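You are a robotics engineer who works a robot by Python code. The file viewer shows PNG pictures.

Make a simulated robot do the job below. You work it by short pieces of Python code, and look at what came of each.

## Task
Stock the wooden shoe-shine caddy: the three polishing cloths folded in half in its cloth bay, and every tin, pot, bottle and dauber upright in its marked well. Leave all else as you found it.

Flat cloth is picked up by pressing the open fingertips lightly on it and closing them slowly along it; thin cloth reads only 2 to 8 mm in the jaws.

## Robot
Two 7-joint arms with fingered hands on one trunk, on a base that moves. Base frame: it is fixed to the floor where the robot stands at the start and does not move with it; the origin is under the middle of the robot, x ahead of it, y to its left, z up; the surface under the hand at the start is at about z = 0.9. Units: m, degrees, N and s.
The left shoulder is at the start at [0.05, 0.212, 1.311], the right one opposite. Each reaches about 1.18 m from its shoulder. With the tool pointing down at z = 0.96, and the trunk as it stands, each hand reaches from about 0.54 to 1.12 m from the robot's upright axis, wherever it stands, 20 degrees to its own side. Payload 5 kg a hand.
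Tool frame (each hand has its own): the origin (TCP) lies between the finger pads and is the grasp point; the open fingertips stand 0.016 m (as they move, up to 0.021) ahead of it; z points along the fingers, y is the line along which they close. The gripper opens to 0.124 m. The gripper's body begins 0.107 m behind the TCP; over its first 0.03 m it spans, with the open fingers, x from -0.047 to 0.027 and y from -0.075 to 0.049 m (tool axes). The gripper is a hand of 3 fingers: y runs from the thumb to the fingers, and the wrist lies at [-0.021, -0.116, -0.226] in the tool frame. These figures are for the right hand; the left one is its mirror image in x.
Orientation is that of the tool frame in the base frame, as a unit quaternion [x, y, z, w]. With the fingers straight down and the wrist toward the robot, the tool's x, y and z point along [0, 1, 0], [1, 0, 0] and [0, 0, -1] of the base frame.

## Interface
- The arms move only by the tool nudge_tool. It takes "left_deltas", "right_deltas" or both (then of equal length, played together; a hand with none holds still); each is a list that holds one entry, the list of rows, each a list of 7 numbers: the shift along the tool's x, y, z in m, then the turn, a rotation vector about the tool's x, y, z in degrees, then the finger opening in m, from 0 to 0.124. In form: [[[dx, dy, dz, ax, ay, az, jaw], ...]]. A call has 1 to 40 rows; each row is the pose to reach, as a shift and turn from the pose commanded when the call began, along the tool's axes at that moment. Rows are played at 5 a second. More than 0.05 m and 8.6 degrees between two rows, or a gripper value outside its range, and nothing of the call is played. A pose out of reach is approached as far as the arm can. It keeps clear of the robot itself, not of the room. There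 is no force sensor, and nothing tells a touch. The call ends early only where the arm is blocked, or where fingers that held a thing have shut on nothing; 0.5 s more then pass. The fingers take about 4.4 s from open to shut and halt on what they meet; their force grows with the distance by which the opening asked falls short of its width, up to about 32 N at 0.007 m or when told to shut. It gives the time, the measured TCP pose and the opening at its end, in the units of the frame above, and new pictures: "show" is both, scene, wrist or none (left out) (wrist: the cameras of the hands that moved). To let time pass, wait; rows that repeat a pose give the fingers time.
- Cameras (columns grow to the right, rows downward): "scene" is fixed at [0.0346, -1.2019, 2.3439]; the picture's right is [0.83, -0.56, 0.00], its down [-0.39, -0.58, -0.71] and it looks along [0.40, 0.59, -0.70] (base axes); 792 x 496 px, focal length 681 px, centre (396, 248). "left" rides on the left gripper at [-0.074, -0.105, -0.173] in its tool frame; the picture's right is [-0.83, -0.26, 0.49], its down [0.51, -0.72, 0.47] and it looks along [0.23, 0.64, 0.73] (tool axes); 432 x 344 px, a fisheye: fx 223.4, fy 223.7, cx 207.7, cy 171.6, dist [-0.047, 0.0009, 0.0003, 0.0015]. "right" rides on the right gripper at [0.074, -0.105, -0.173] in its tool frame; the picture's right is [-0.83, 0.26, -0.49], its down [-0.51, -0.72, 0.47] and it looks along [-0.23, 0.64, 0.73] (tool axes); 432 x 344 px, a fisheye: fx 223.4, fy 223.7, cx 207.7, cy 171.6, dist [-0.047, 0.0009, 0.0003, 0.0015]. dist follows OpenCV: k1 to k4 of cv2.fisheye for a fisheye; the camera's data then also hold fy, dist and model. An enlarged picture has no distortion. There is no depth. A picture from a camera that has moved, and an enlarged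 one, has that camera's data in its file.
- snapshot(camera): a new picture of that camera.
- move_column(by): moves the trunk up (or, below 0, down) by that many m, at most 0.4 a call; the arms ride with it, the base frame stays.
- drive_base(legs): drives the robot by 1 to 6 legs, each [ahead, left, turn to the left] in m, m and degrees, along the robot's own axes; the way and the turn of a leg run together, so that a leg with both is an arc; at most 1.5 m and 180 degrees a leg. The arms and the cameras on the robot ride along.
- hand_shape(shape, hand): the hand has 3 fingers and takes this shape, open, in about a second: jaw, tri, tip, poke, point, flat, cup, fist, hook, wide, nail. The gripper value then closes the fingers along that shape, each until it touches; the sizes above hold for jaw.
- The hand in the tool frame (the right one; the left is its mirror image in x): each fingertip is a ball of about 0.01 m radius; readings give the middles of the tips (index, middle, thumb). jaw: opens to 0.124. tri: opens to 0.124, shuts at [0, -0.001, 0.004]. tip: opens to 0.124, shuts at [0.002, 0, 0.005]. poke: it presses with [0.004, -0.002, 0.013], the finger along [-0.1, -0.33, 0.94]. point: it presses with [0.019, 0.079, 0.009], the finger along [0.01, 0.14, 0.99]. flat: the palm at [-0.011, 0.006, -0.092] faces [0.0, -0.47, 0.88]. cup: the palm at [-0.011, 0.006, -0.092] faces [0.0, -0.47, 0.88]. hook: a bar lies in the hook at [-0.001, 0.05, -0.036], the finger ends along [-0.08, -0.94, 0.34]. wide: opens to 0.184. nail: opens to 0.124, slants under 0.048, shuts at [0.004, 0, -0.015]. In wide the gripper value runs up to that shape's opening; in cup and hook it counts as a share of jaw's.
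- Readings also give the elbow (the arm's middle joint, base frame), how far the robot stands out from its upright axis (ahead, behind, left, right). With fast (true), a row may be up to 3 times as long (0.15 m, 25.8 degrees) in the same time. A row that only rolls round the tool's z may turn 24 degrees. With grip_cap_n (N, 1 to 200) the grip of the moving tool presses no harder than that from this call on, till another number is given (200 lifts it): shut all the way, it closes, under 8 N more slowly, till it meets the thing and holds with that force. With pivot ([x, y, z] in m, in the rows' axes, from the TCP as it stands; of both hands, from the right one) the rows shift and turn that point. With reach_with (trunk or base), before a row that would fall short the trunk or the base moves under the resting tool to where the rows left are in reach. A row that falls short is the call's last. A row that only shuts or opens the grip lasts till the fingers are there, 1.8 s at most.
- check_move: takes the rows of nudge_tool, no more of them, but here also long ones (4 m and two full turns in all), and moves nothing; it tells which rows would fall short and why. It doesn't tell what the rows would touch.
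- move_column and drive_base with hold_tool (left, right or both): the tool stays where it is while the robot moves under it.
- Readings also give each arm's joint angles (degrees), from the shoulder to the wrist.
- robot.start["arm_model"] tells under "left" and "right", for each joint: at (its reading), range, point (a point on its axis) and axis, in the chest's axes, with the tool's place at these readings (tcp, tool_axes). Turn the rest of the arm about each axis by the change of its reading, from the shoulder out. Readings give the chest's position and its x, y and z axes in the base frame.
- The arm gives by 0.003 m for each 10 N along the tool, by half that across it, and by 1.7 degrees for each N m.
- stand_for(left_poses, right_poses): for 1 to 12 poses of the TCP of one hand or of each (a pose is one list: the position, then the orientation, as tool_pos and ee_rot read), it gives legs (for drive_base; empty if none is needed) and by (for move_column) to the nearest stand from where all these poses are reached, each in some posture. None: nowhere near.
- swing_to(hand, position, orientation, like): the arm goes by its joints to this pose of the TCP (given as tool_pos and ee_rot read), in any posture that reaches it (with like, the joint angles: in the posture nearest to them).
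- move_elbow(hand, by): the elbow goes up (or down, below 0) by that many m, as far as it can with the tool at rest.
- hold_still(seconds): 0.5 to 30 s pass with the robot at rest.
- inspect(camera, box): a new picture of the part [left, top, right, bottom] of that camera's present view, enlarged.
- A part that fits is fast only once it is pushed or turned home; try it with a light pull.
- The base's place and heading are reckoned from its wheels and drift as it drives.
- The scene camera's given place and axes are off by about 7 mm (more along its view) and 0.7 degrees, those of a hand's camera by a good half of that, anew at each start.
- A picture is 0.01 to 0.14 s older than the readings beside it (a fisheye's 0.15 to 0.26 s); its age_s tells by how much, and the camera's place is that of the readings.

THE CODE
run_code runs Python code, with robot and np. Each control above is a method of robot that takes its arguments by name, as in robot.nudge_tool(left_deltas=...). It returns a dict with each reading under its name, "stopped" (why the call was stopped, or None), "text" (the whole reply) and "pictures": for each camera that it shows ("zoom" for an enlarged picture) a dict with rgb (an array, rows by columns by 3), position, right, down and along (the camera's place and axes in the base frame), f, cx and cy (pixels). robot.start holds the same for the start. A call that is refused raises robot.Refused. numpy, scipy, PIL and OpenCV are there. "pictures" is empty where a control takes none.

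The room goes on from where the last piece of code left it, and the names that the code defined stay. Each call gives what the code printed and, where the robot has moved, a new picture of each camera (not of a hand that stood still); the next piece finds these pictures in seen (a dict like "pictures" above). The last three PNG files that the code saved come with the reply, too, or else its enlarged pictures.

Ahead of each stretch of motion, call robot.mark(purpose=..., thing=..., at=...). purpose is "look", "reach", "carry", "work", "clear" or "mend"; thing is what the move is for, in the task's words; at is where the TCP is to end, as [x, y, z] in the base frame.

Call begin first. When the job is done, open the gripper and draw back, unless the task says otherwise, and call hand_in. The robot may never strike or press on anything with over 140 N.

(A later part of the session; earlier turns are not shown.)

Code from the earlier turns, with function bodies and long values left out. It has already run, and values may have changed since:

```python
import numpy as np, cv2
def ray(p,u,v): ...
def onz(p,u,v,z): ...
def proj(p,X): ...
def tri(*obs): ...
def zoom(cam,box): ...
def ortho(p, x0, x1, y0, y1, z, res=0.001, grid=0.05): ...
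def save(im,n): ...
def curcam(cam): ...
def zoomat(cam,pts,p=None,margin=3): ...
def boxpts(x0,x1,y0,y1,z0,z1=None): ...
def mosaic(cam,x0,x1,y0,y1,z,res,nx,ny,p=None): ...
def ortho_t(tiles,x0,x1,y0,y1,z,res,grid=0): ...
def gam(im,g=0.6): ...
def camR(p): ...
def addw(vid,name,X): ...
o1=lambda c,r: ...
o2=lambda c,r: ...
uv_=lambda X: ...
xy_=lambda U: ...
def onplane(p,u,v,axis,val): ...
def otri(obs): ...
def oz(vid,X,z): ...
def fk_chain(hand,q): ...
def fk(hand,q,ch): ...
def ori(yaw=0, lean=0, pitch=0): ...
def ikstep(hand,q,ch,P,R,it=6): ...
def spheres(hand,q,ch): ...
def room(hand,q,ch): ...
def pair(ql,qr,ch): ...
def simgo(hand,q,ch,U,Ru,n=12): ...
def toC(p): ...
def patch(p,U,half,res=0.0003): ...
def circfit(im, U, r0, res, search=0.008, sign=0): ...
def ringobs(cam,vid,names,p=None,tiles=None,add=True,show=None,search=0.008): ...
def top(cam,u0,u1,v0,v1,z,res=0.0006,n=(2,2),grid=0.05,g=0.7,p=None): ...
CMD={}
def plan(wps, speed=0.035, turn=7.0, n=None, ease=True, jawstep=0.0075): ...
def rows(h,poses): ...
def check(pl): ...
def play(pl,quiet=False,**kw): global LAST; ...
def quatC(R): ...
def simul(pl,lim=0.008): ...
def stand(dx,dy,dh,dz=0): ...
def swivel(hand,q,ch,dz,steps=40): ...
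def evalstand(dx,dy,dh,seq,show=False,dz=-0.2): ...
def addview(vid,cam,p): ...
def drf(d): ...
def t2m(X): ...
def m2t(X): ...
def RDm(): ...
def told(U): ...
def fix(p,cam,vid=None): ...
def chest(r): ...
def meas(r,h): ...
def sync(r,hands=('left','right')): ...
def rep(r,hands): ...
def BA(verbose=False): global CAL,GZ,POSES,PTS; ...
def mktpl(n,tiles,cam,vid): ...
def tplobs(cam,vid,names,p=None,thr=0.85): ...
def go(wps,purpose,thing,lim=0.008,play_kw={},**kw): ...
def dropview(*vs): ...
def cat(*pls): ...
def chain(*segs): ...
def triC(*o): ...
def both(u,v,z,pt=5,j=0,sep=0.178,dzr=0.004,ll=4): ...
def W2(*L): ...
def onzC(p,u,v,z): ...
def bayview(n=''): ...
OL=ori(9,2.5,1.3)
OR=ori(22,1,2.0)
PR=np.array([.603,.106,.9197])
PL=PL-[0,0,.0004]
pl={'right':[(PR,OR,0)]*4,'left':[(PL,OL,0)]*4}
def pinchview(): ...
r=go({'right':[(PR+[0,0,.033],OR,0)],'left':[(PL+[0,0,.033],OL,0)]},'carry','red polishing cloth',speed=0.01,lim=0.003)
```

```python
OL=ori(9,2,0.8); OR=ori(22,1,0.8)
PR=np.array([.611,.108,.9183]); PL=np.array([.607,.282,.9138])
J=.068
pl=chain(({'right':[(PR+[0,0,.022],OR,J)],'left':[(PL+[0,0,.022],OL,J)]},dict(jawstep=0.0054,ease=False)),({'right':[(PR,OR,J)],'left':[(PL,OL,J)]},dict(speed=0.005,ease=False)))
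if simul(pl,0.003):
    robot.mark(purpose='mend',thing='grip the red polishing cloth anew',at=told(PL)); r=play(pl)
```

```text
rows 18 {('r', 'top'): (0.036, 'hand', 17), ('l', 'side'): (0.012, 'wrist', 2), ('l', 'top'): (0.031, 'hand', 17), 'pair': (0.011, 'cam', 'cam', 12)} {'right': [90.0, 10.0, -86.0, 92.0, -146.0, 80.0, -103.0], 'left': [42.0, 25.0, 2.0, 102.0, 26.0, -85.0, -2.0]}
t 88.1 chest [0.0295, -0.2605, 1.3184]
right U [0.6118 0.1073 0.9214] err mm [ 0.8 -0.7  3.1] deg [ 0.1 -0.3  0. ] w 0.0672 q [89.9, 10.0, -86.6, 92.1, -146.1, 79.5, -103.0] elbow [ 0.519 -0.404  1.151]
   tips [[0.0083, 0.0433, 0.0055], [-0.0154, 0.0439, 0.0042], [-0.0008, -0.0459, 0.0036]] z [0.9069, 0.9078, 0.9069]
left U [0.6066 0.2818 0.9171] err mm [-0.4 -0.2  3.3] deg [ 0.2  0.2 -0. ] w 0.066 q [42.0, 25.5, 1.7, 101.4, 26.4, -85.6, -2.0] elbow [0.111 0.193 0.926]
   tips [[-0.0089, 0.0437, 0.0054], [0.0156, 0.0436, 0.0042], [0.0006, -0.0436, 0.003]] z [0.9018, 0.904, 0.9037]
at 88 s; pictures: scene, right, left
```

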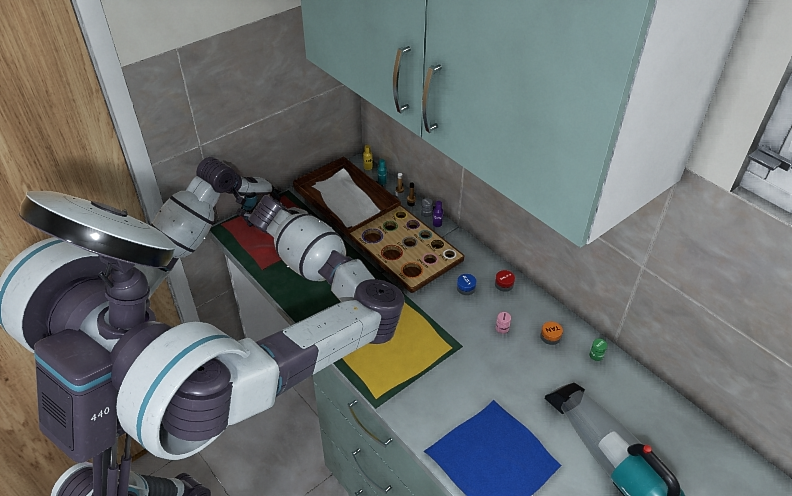

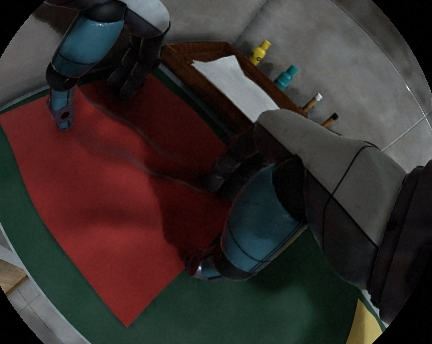

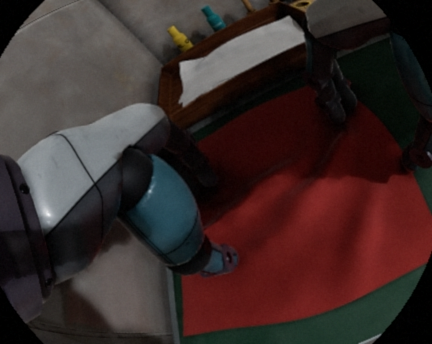

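```python
save(np.hstack([gam(zoom('left',[370,110,432,200])['rgb']),gam(zoom('right',[160,230,240,310])['rgb'])]),'c.png')
im=top('left',0.5,0.7,0.05,0.2,0.906,res=0.0003,n=(2,2),g=0.55,grid=0.02)
U,R=meas(r,'right')
for t in r['right_fingertips']:
    X=U+R@np.array(t); print(X.round(4)); cv2.circle(im,(int((0.2-X[1])/0.0003),int((0.7-X[0])/0.0003)),4,(0,255,0),-1)
save(im,'a.png')
```

```text
[0.6489 0.1314 0.9169]
[0.6583 0.1096 0.9178]
[0.5696 0.0895 0.9169]
at 88 s; pictures: c.png, a.png
```

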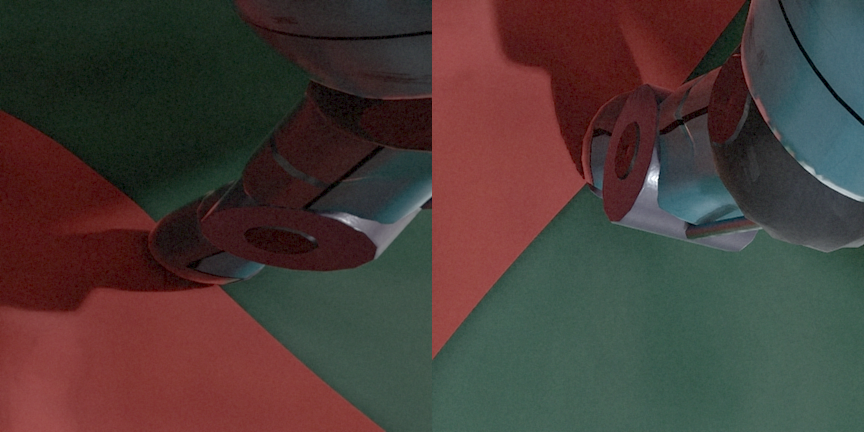

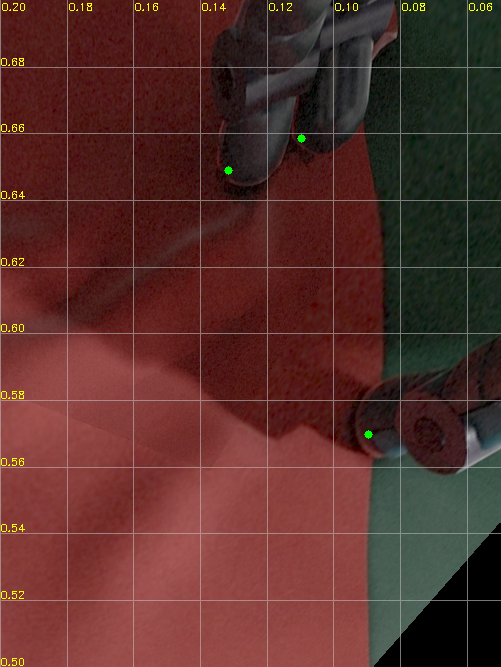

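```python
PR2=np.array([.613,.116,.918])
pl={'right':[(PR+[0,0.001,.007],OR,J),(PR2+[0,0,.008],OR,J),(PR2+[0,0,.003],OR,J),(PR2,OR,J)]}
simul(pl,0.003); check(pl)
r=play(pl); PR=PR2
if not r['stopped']:
    PL=PL-[0,0,.0003]
    pl={'right':[(PR,OR,0)]*4,'left':[(PL,OL,0)]*4}
    robot.mark(purpose='work',thing='pinch the red polishing cloth along its middle',at=told(PL))
    r=play(pl); pinchview()
    save(top('right',0.45,0.77,0.03,0.37,0.906,res=0.0005,n=(2,2),g=0.7),'a.png'); save(top('left',0.45,0.77,0.03,0.37,0.906,res=0.0005,n=(2,2),g=0.55),'b.png')
```

```text
rows 4 {('r', 'top'): (0.035, 'hand', 3), 'pair': (0.002, 'cam', 'cam', 2)} {'right': [90.0, 9.0, -87.0, 91.0, -146.0, 79.0, -103.0]}
every row is in reach
right fingertips at the last pose, as now bent (base frame): [[0.633, 0.21, 0.913], [0.645, 0.19, 0.913], [0.56, 0.161, 0.913]]
t 89.3 chest [0.0297, -0.2602, 1.3182]
right U [0.6136 0.1158 0.9209] err mm [ 0.6 -0.2  2.9] deg [0.1 0.1 0. ] w 0.0679 q [90.1, 9.0, -86.6, 90.7, -145.7, 79.2, -103.2] elbow [ 0.519 -0.396  1.152]
   tips [[0.0083, 0.0433, 0.0055], [-0.0151, 0.0438, 0.0037], [0.0, -0.0449, 0.0027]] z [0.9062, 0.9075, 0.9076]
t 93.7 chest [0.0292, -0.2599, 1.318]
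right U [0.6128 0.1162 0.9203] err mm [-0.2  0.2  2.3] deg [ 0.2 -0.3  0.2] w 0.0 q [90.1, 9.0, -86.7, 90.9, -146.1, 79.1, -103.0] elbow [ 0.519 -0.396  1.152]
   tips [[0.0077, 0.0002, 0.0034], [-0.0148, 0.0048, 0.0004], [-0.0044, -0.0076, -0.0004]] z [0.907, 0.9097, 0.9105]
left U [0.6061 0.2827 0.9156] err mm [-0.9  0.7  2.1] deg [ 0.4 -0.2  0.1] w 0.0101 q [41.7, 25.5, 1.8, 101.6, 26.2, -85.2, -2.0] elbow [0.109 0.194 0.924]
   tips [[-0.0095, 0.0092, 0.0018], [0.0103, 0.0005, 0.0043], [-0.0042, -0.0134, 0.0001]] z [0.9036, 0.9017, 0.9051]
at 94 s; pictures: scene, right, left, c.png, a.png, b.png
```

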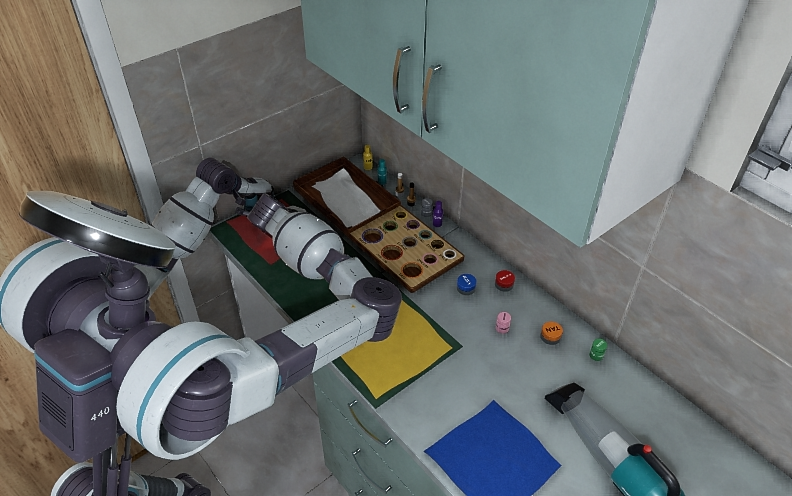

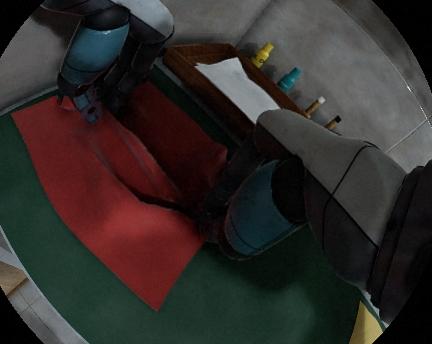

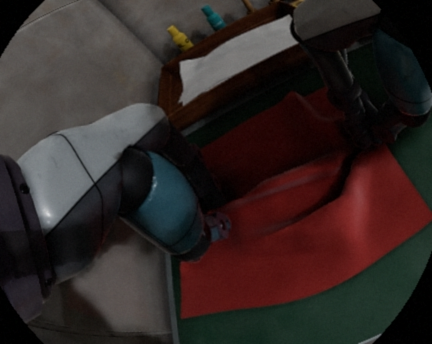

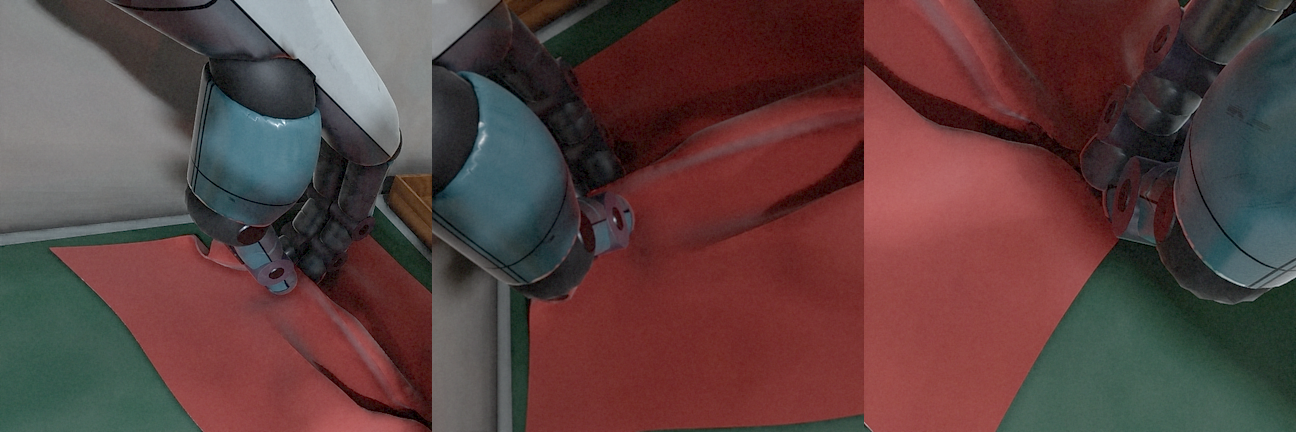

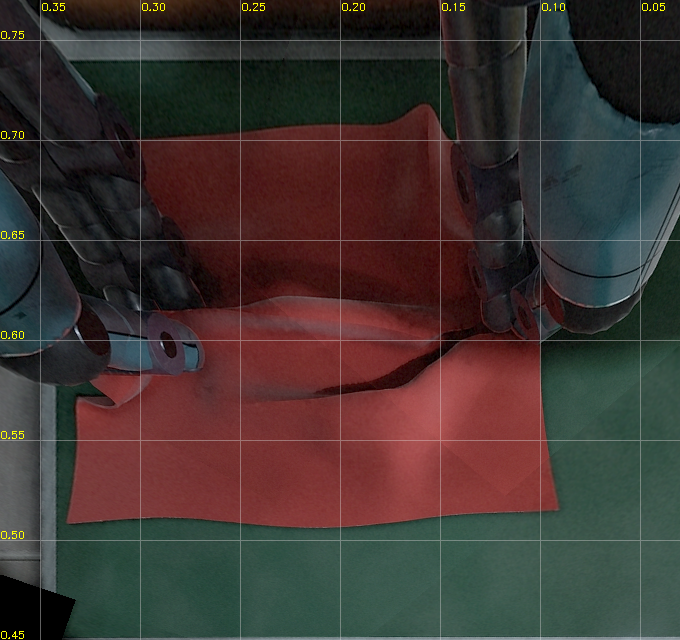

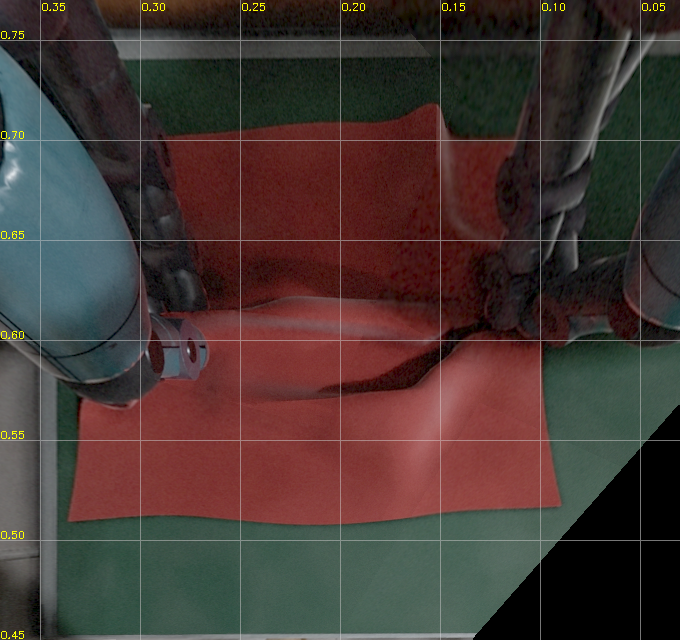

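```python
r=go({'right':[(PR+[0,0,.05],OR,0)],'left':[(PL+[0,0,.05],OL,0)]},'carry','red polishing cloth',speed=0.012,lim=0.003)
pinchview()
```

```text
rows 7 {('r', 'top'): (0.04, 'hand', 0), ('l', 'side'): (0.012, 'wrist', 0), ('l', 'top'): (0.036, 'hand', 0), 'pair': (0.003, 'cam', 'cam', 0)} {'right': [93.0, 9.0, -85.0, 93.0, -143.0, 82.0, -104.0], 'left': [45.0, 26.0, 2.0, 103.0, 28.0, -90.0, -1.0]}
t 95.6 chest [0.0306, -0.2595, 1.3179]
right U [0.6139 0.1159 0.9671] err mm [ 0.9 -0.1 -0.9] deg [ 0.1 -0.2  0. ] w 0.0038 q [92.7, 9.2, -84.4, 92.8, -143.2, 82.3, -104.1] elbow [ 0.526 -0.395  1.174]
   tips [[0.0096, 0.0038, 0.0043], [-0.0161, 0.0106, 0.0036], [-0.0032, -0.0081, 0.0009]] z [0.953, 0.9534, 0.956]
left U [0.6068 0.2823 0.9628] err mm [-0.2  0.3 -0.7] deg [ 0.2 -0.1 -0. ] w 0.0096 q [45.0, 26.5, 1.9, 103.5, 27.6, -90.2, -0.9] elbow [0.126 0.206 0.94 ]
   tips [[-0.0095, 0.0092, 0.0018], [0.0113, 0.0013, 0.0048], [-0.0042, -0.0134, 0.0001]] z [0.9508, 0.9485, 0.9523]
at 96 s; pictures: scene, right, left, c.png
```

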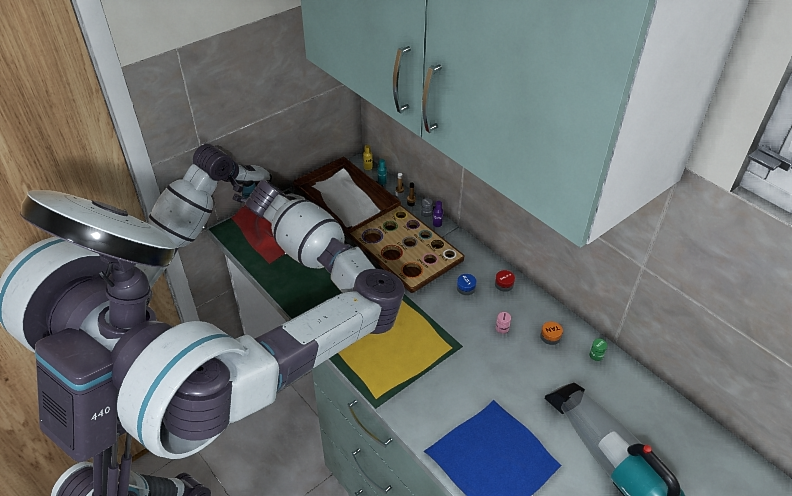

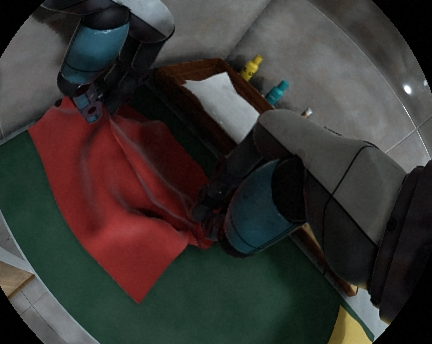

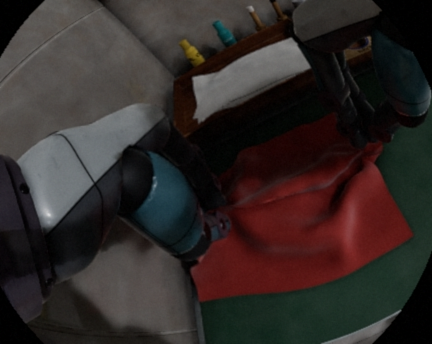

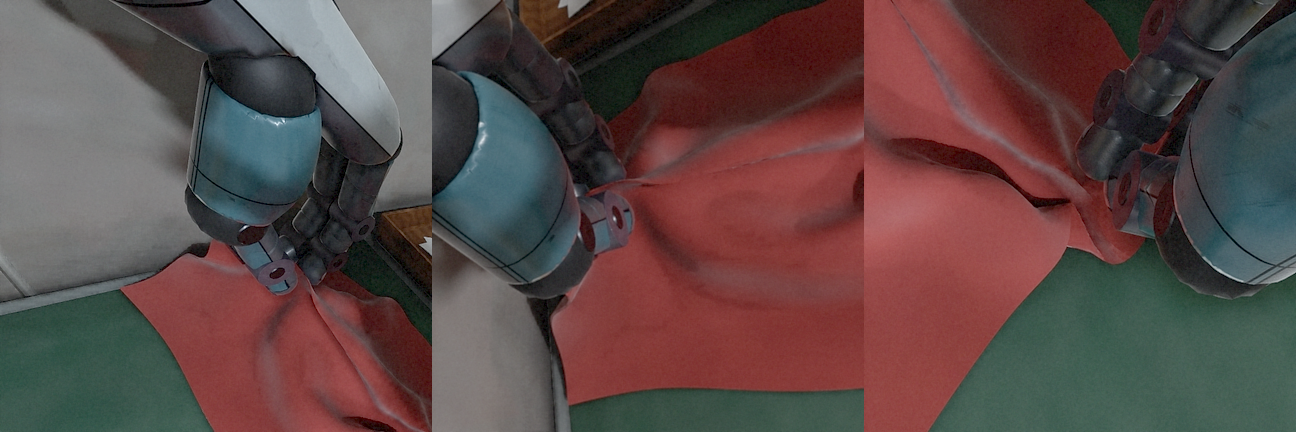

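```python
def both(u,v,z,pt=4,j=0,sep=0.167,dzr=0.004,du=0.006):
    return ([u+du,v-sep/2,z+dzr],ori(22,1,pt),j),([u,v+sep/2,z],ori(9,3,pt),j)
r=go(W2(both(.62,.19,1.04),both(.67,.173,1.08)),'carry','red polishing cloth',speed=0.025,lim=0.003)
pL=fix(curcam('left'),'left'); pR=fix(curcam('right'),'right')
zl=fix(zoom('left',[300,100,432,250]),'left'); zr=fix(zoom('right',[110,190,240,320]),'right'); save(np.hstack([gam(zl['rgb']),gam(zr['rgb'])]),'a.png')
zl2=fix(zoom('left',[170,170,320,320]),'left'); zr2=fix(zoom('right',[20,70,160,210]),'right'); save(np.hstack([gam(zl2['rgb']),gam(zr2['rgb'])]),'b.png')
zs=fix(zoom('scene',[230,150,380,270]),'scene'); save(gam(zs['rgb']),'c.png')
```

```text
rows 8 {('l', 'side'): (0.013, 'wrist', 0), 'pair': (0.003, 'cam', 'cam', 0)} {'right': [100.0, 13.0, -79.0, 92.0, -137.0, 83.0, -111.0], 'left': [59.0, 25.0, -3.0, 101.0, 25.0, -96.0, 2.0]}
STOPPED stopped in row 3 (right hand): the held thing left the tool; the commanded pose is now the measured one
t 96.6 chest [0.0309, -0.2595, 1.3179]
right U [0.6183 0.1115 1.0132] err mm [-57.7  22.  -70.8] deg [-0.3  1.   0.1] w 0.0 q [94.9, 10.0, -82.4, 95.3, -142.6, 84.6, -104.5] elbow [ 0.532 -0.401  1.193]
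   tips [[0.0092, 0.0046, 0.0056], [-0.0163, 0.0036, 0.0039], [-0.0002, -0.0085, 0.0016]] z [0.998, 0.9992, 1.0012]
left U [0.6122 0.2777 1.0101] err mm [-57.8  21.2 -69.9] deg [-0.2  0.7  0.2] w 0.0096 q [47.9, 26.9, 1.6, 106.0, 27.5, -92.6, 0.3] elbow [0.142 0.213 0.952]
   tips [[-0.0095, 0.0092, 0.0018], [0.0113, 0.0013, 0.0048], [-0.0042, -0.0134, 0.0001]] z [0.9983, 0.996, 0.999]
at 99 s; pictures: scene, right, left, a.png, b.png, c.png
```

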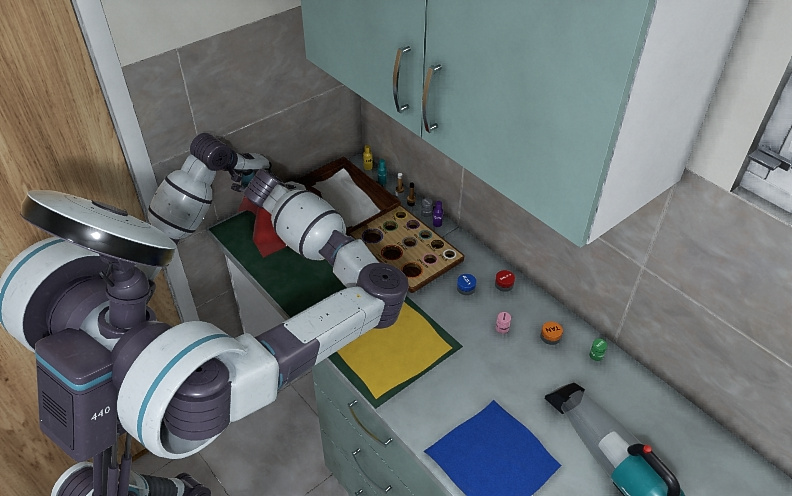

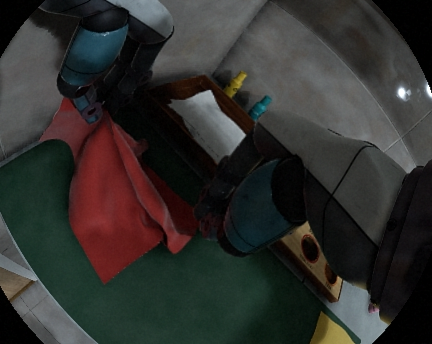

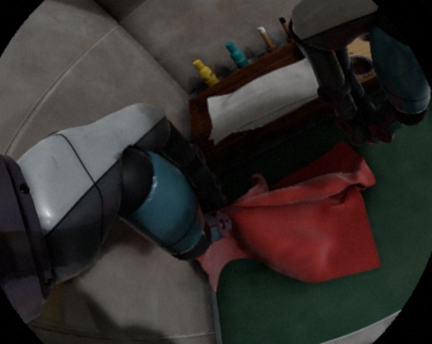

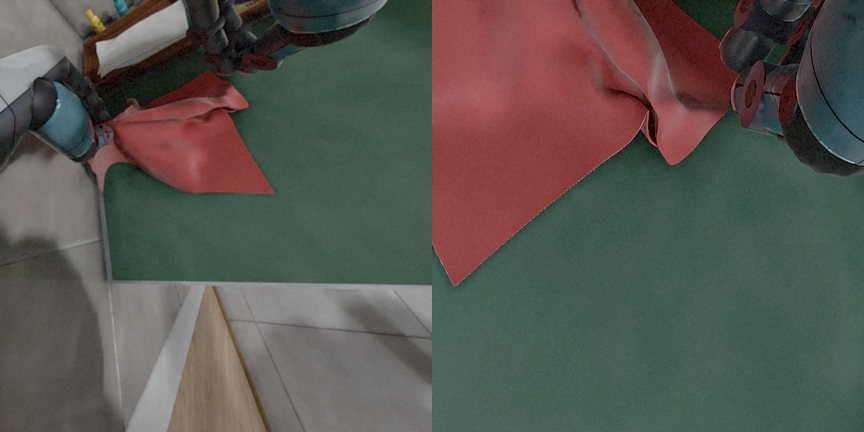

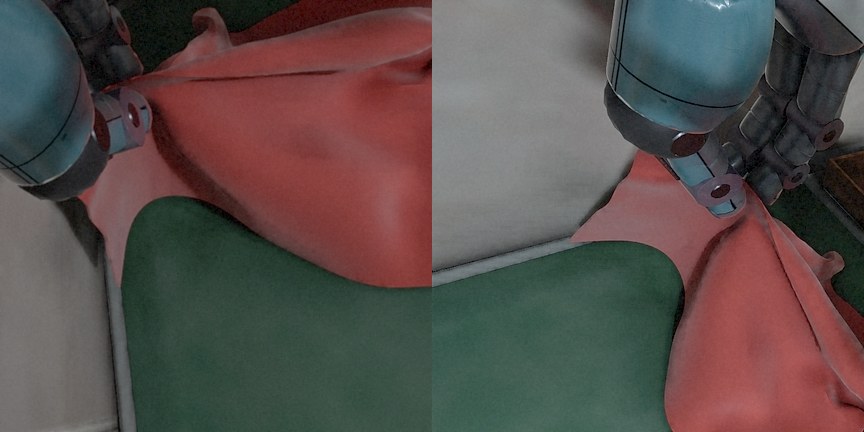

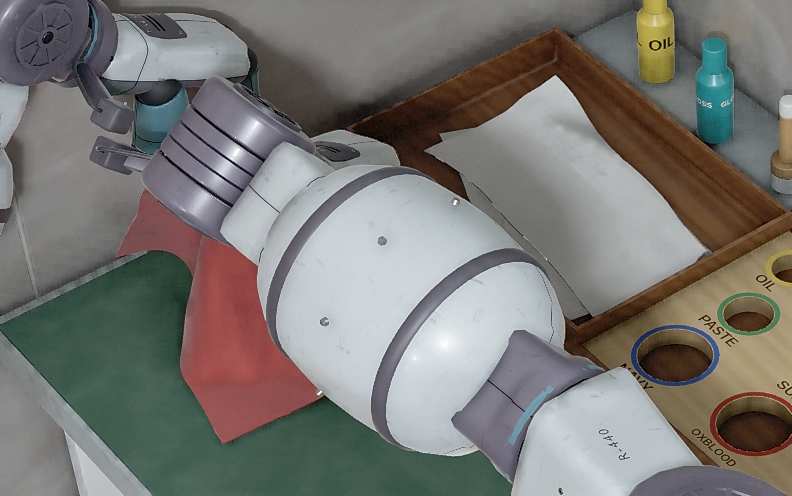

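```python
sync(r); CMD['left'][2]=CMD['right'][2]=0
zl=fix(zoom('left',[290,130,390,230]),'left'); zr=fix(zoom('right',[115,170,215,270]),'right'); save(np.hstack([gam(zl['rgb']),gam(zr['rgb'])]),'a.png')
print('NR',triC((pL,381,267),(pR,106,284),(zs,224,443)))
save(top('right',0.48,0.74,0.06,0.34,0.906,res=0.0004,n=(2,2),g=0.65,grid=0.02),'b.png'); save(top('left',0.48,0.74,0.06,0.34,0.906,res=0.0004,n=(2,2),g=0.55,grid=0.02),'c.png')
```

```text
NR (array([0.5158, 0.1303, 0.9057]), [0.0014, 0.0003, 0.0011])
at 103 s; pictures: a.png, b.png, c.png
```

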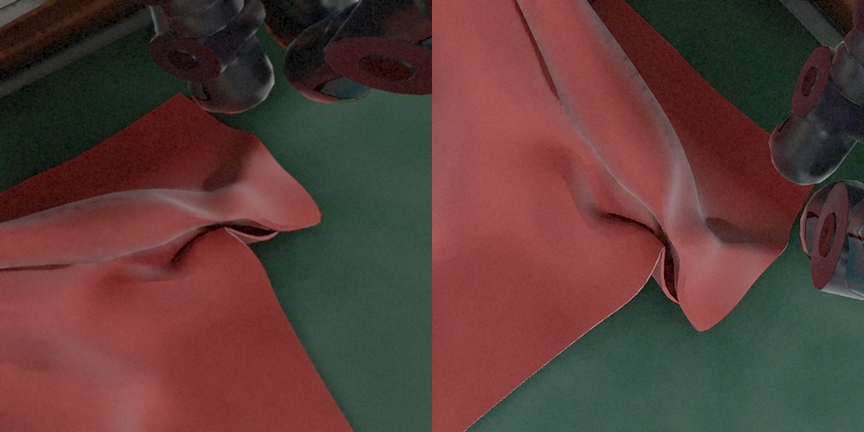

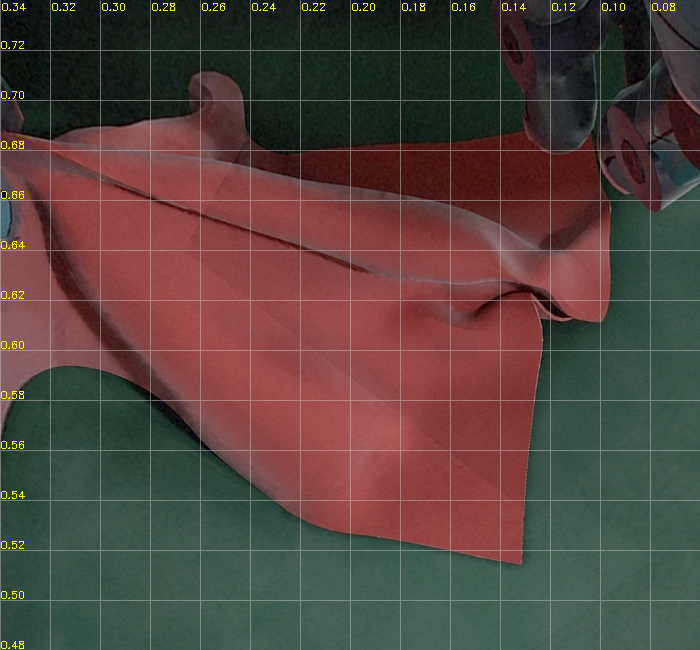

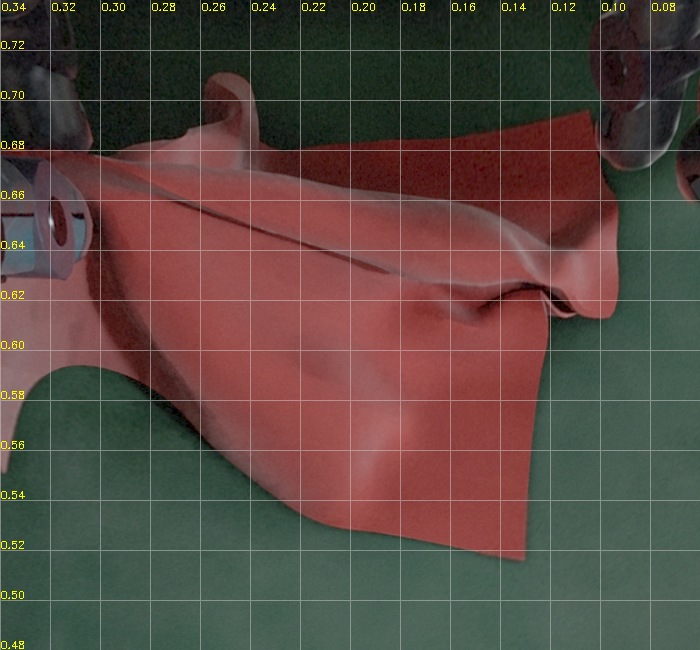

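```python
print('crest2 edge',triC((zl,321,218),(zr,269,330)))
print('crest1 edge',triC((zl,226,229),(zr,231,246)))
print('valley',triC((zl,270,238),(zr,240,298)))
print('far hump',triC((zl,256,138),(zr,354,249)))
print('dimple',triC((zl,172,265),(zr,162,212)))
print('FR',uv_(onz(zl,179,95,0.906)).round(4))
# dense stereo along the ridge by plane sweep
zl3=fix(zoom('left',[270,140,385,255]),'left'); zr3=fix(zoom('right',[95,150,205,270]),'right')
def sweep(pa,pb,u0,u1,v0,v1,zs,res=0.001,win=9):
    best=None
    for z in zs:
        A=ortho(toC(pa),u0,u1,v0,v1,z,res,0).astype(np.float32).mean(2); B=ortho(toC(pb),u0,u1,v0,v1,z,res,0).astype(np.float32).mean(2)
        A=np.log(A+5);B=np.log(B+5); f=lambda x:cv2.GaussianBlur(x,(0,0),win/2)
        a=A-f(A);b=B-f(B); c=f(a*b)/np.sqrt(f(a*a)*f(b*b)+1e-7)
        if best is None: best=c;Z=np.full_like(c,z)
        m=c>best; best[m]=c[m]; Z[m]=z
    return Z,best
Z,c=sweep(zl3,zr3,0.58,0.68,0.09,0.2,np.arange(0.895,0.97,0.002))
np.set_printoptions(linewidth=200,suppress=True)
print('v',np.arange(0.2,0.09,-0.01).round(2))
for i in range(0,100,7): print(round(0.68-i*0.001,3),((Z[i,::10]-0.9)*1000).round(),c[i,::10].round(1))
```

```text
crest2 edge (array([0.6075, 0.1003, 0.9201]), [0.0013, 0.0013])
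crest1 edge (array([0.614 , 0.1281, 0.9251]), [0.0006, 0.0006])
valley (array([0.6128, 0.1133, 0.9061]), [0.0003, 0.0003])
far hump (array([0.6524, 0.0963, 0.9143]), [0.0001, 0.0001])
dimple (array([0.6068, 0.1509, 0.9232]), [0.0017, 0.0017])
FR [0.6942 0.1055 0.906 ]
v [0.2  0.19 0.18 0.17 0.16 0.15 0.14 0.13 0.12 0.11 0.1  0.09]
0.68 [-3. -5. -5. -5. -5. -5. -5. 23. 49. 47. 19.  1.] [0.6 0.7 0.7 0.5 0.4 0.3 0.2 0.2 0.3 0.6 0.5 0. ]
0.673 [ 5. -3. -3. -5. -3. -3. -1. -3. -5. 51. 23. 23.] [0.7 0.8 0.8 0.7 0.5 0.4 0.3 0.3 0.3 0.4 0.3 0.1]
0.666 [15.  7. -3. -5.  7.  7.  7.  7. -5. -5. 31. 39.] [0.8 0.8 0.8 0.6 0.4 0.4 0.3 0.3 0.4 0.4 0.2 0.3]
0.659 [21. 15.  3. -5. 21. 21. 21. 15.  1.  3. 17. 43.] [0.9 0.9 0.8 0.6 0.3 0.4 0.4 0.3 0.6 0.7 0.3 0.2]
0.652 [21. 17. 11.  3. -3. 31. 27. 19.  7.  9. 19. 15.] [1.  0.8 0.6 0.5 0.3 0.4 0.4 0.3 0.8 0.8 0.6 0.4]
0.645 [23. 25. 21. 11. -5. 41. 37. 27. 11. 15. 19. 19.] [0.9 0.8 0.5 0.5 0.4 0.4 0.4 0.3 0.7 0.9 0.9 0.8]
0.638 [33. 33. 33. 21. -5. -3. 47. -5. 15. 17. 19. 19.] [0.8 0.7 0.5 0.4 0.6 0.6 0.4 0.4 0.7 0.9 1.  0.9]
0.631 [47. 43. 41. -1. -1.  3.  3. -3. 23. 21. 21. 21.] [0.7 0.7 0.4 0.5 0.7 0.8 0.7 0.5 0.6 0.8 1.  1. ]
0.624 [57. 55. -5.  3.  3.  5.  5.  1. 27. 23. 21. 21.] [0.6 0.6 0.6 0.6 0.6 0.8 0.9 0.5 0.5 0.8 1.  0.9]
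0.617 [69.  3.  3. 11. 11.  5.  5. 43. 35. 29. 21. 21.] [0.5 0.6 0.7 0.7 0.6 0.9 0.9 0.3 0.6 0.7 0.9 0.9]
0.61 [13. 13. 11. 15. 15.  7.  7. 37. 41. 35. 21. 19.] [0.5 0.6 0.7 0.8 0.5 0.8 0.9 0.3 0.7 0.5 0.6 0.8]
0.603 [27. 31. 21. 29.  7. 11. 11. 17. 49.  1.  3. 19.] [0.4 0.5 0.7 0.7 0.4 0.7 0.9 0.7 0.6 0.4 0.4 0.6]
0.596 [51. 39.  7. 35. -3. 17. 19. 11. 11. 11. 11. 11.] [0.3 0.4 0.4 0.5 0.4 0.6 0.8 0.8 0.8 0.5 0.3 0.4]
0.589 [67. 67. 21.  9. 11. 23.  9.  9.  9.  3. 11. 21.] [0.4 0.3 0.5 0.6 0.4 0.5 0.4 0.8 0.8 0.4 0.3 0.5]
0.582 [65. 27. 41. 23. 11. 23.  9.  9.  9. 11. 11. 21.] [0.5 0.4 0.4 0.5 0.6 0.6 0.4 0.8 0.8 0.5 0.4 0.5]
at 103 s; pictures: 435_zoom.png, 436_zoom.png
```

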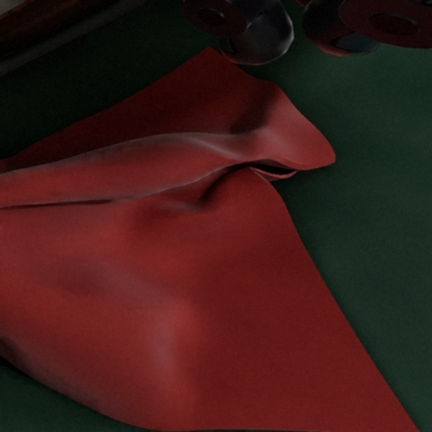

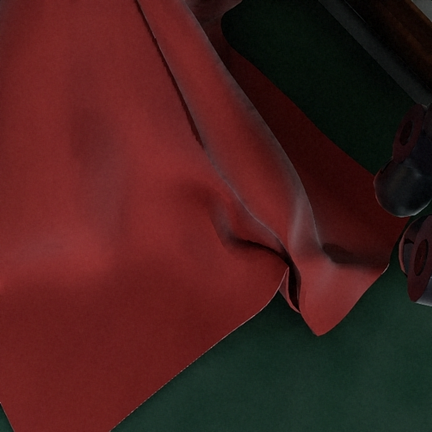

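```python
OR=ori(22,1,0.8); PR=np.array([.621,.142,.923]); J=.056
pl=chain(({'right':[([.62,.125,.99],OR,.035),([.621,.142,.962],OR,J)]},dict(jawstep=0.005,ease=False)),({'right':[(PR,OR,J)]},dict(speed=0.01,ease=False)))
ok=simul(pl,0.003); check(pl)
```

```text
rows 16 {('r', 'top'): (0.04, 'hand', 15), 'pair': (-0.016, 'cam', 'cam', 7)} {'right': [90.0, 6.0, -86.0, 86.0, -146.0, 79.0, -105.0]}
every row is in reach
right fingertips at the last pose, as now bent (base frame): [[0.602, 0.221, 0.918], [0.617, 0.197, 0.918], [0.598, 0.204, 0.923]]
at 103 s; pictures: scene
```

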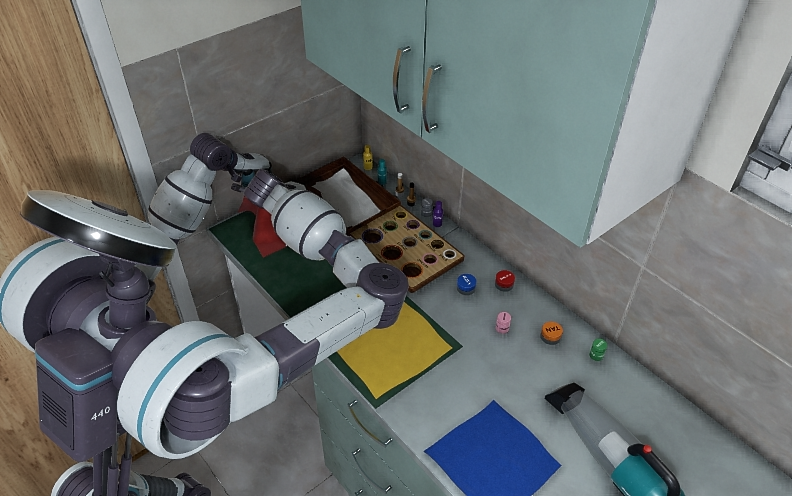

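```python
pl=chain(({'right':[([.62,.108,.985],ori(24,1,.8),.035),([.621,.112,.956],ori(24,1,.8),J)]},dict(jawstep=0.0052,ease=False)),({'right':[([.621,.138,.942],OR,J),(PR,OR,J)]},dict(speed=0.012,ease=False)))
ok=simul(pl,0.003)
if ok:
    robot.mark(purpose='mend',thing='grip the red polishing cloth anew with the right hand',at=told(PR)); r=play(pl); pinchview()
    save(gam(zoom('left',[270,130,400,260])['rgb']),'a.png')
```

```text
rows 16 {('r', 'top'): (0.04, 'hand', 15), 'pair': (0.002, 'cam', 'cam', 0)} {'right': [90.0, 6.0, -86.0, 86.0, -146.0, 79.0, -105.0]}
t 106.7 chest [0.0305, -0.2596, 1.3183]
right U [0.6207 0.1423 0.9228] err mm [-0.3  0.3 -0.2] deg [-0.  -0.1  0. ] w 0.0526 q [90.0, 5.8, -85.8, 86.3, -145.8, 78.7, -104.7] elbow [ 0.514 -0.369  1.152]
   tips [[0.0086, 0.0372, 0.0053], [-0.016, 0.0367, 0.0046], [-0.0006, -0.0375, 0.0043]] z [0.9082, 0.9085, 0.9079]
at 107 s; pictures: scene, right, c.png, a.png
```

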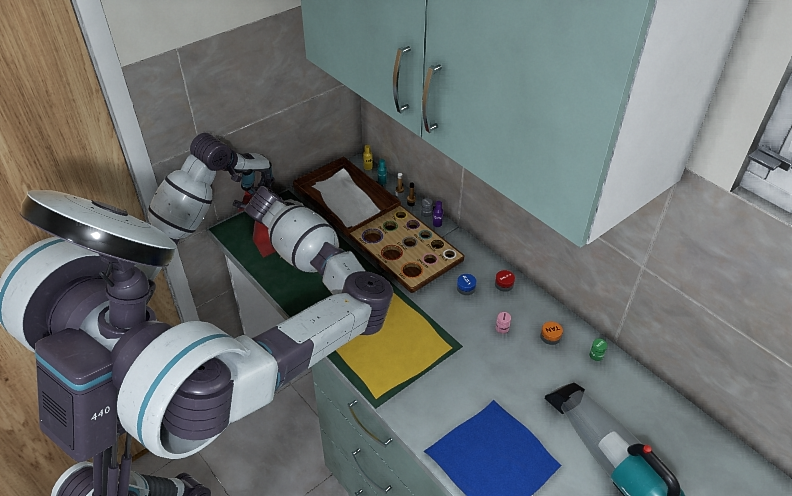

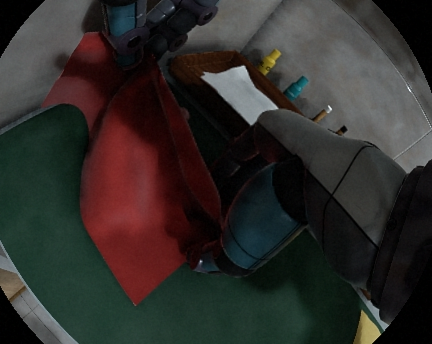

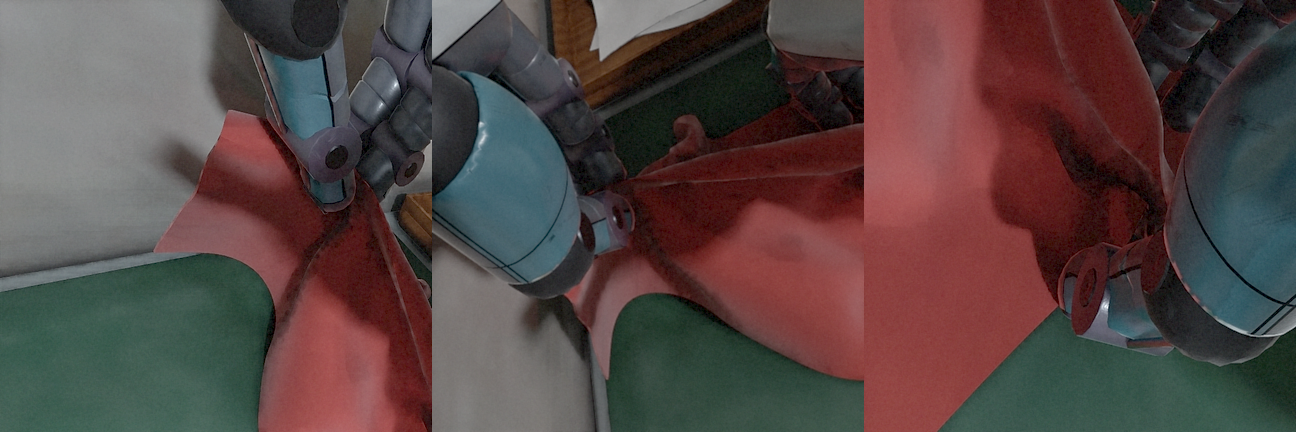

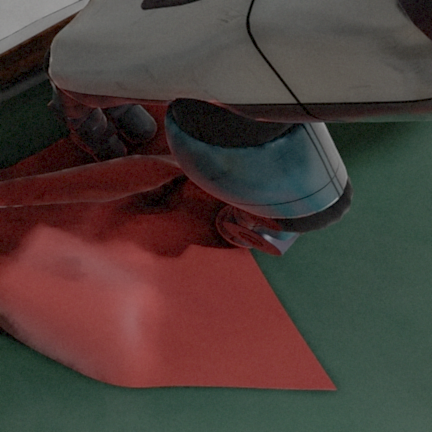

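```python
r=play({'right':[(PR,OR,0)]*3}); pinchview(); save(gam(zoom('left',[270,130,400,260])['rgb']),'a.png')
```

```text
t 109.8 chest [0.0302, -0.2597, 1.3183]
right U [0.6212 0.1421 0.925 ] err mm [0.2 0.1 2. ] deg [ 0.1 -0.   0. ] w 0.0 q [90.1, 5.8, -85.7, 86.3, -145.7, 78.7, -104.8] elbow [ 0.514 -0.369  1.153]
   tips [[0.0096, 0.0031, 0.0049], [-0.0167, 0.0027, 0.0051], [-0.0004, -0.0151, 0.0039]] z [0.9103, 0.9096, 0.9109]
at 110 s; pictures: scene, right, c.png, a.png
```

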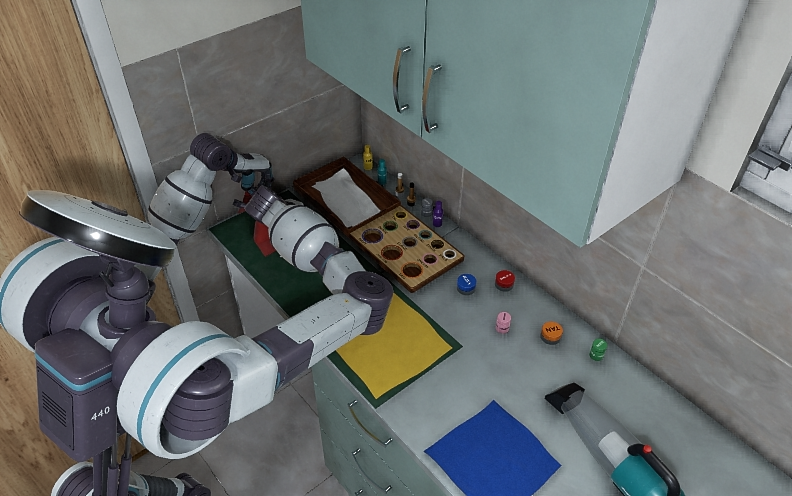

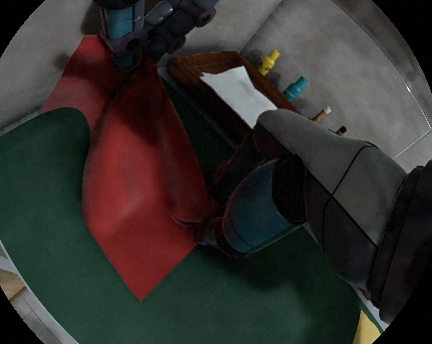

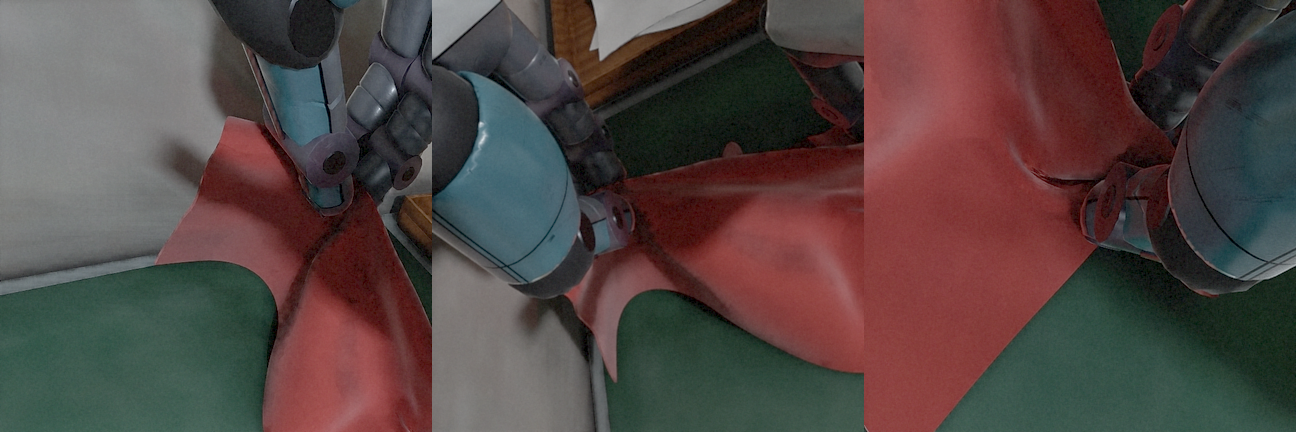

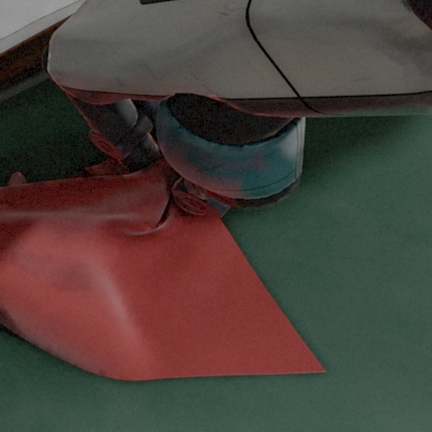

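```python
def both(u,v,z,pt=4,j=0,sep=0.156,dzr=0.004,du=0.004):
    return ([u+du,v-sep/2,z+dzr],ori(30,1,pt),j),([u,v+sep/2,z],ori(6,3,pt),j)
w={'right':[([.621,.127,.962],ori(27,1,2),0)],'left':[([.613,.273,1.012],ori(8,2.5,2),0)]}
w2=W2(both(.62,.188,1.02),both(.67,.172,1.075))
for h in w: w[h]+=w2[h]
r=go(w,'carry','red polishing cloth',speed=0.018,lim=0.003)
def hangview():
    global zl,zr,zl2,zr2,zs
    zl=fix(zoom('left',[290,100,420,230]),'left'); zr=fix(zoom('right',[110,180,240,310]),'right'); save(np.hstack([gam(zl['rgb']),gam(zr['rgb'])]),'a.png')
    zl2=fix(zoom('left',[170,170,320,320]),'left'); zr2=fix(zoom('right',[10,50,160,200]),'right'); save(np.hstack([gam(zl2['rgb']),gam(zr2['rgb'])]),'b.png')
    zs=fix(zoom('scene',[230,150,380,270]),'scene'); save(gam(zs['rgb']),'c.png')
hangview()
```

```text
rows 14 {('r', 'top'): (0.046, 'hand', 0), ('l', 'side'): (0.02, 'wrist', 1), 'pair': (0.01, 'cam', 'cam', 4)} {'right': [99.0, 14.0, -79.0, 92.0, -135.0, 78.0, -118.0], 'left': [58.0, 25.0, -3.0, 101.0, 27.0, -95.0, -0.0]}
t 113.2 chest [0.0307, -0.2594, 1.3181]
right U [0.6741 0.0941 1.0788] err mm [ 0.1  0.1 -0.2] deg [-0.  -0.2 -0. ] w 0.0 q [99.9, 13.9, -79.5, 92.5, -135.1, 77.5, -117.3] elbow [ 0.544 -0.431  1.236]
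   tips [[0.0096, 0.0031, 0.0049], [-0.0189, 0.0006, 0.0035], [0.0007, -0.0147, 0.0039]] z [1.0643, 1.0651, 1.0638]
left U [0.6697 0.2502 1.0747] err mm [-0.3  0.2 -0.3] deg [ 0.1  0.  -0.1] w 0.0096 q [58.4, 24.8, -3.5, 100.6, 27.7, -95.4, -0.1] elbow [0.212 0.211 0.994]
   tips [[-0.0095, 0.0092, 0.0018], [0.0113, 0.0013, 0.0048], [-0.0042, -0.0134, 0.0001]] z [1.063, 1.0606, 1.0634]
at 115 s; pictures: scene, right, left, a.png, b.png, c.png
```

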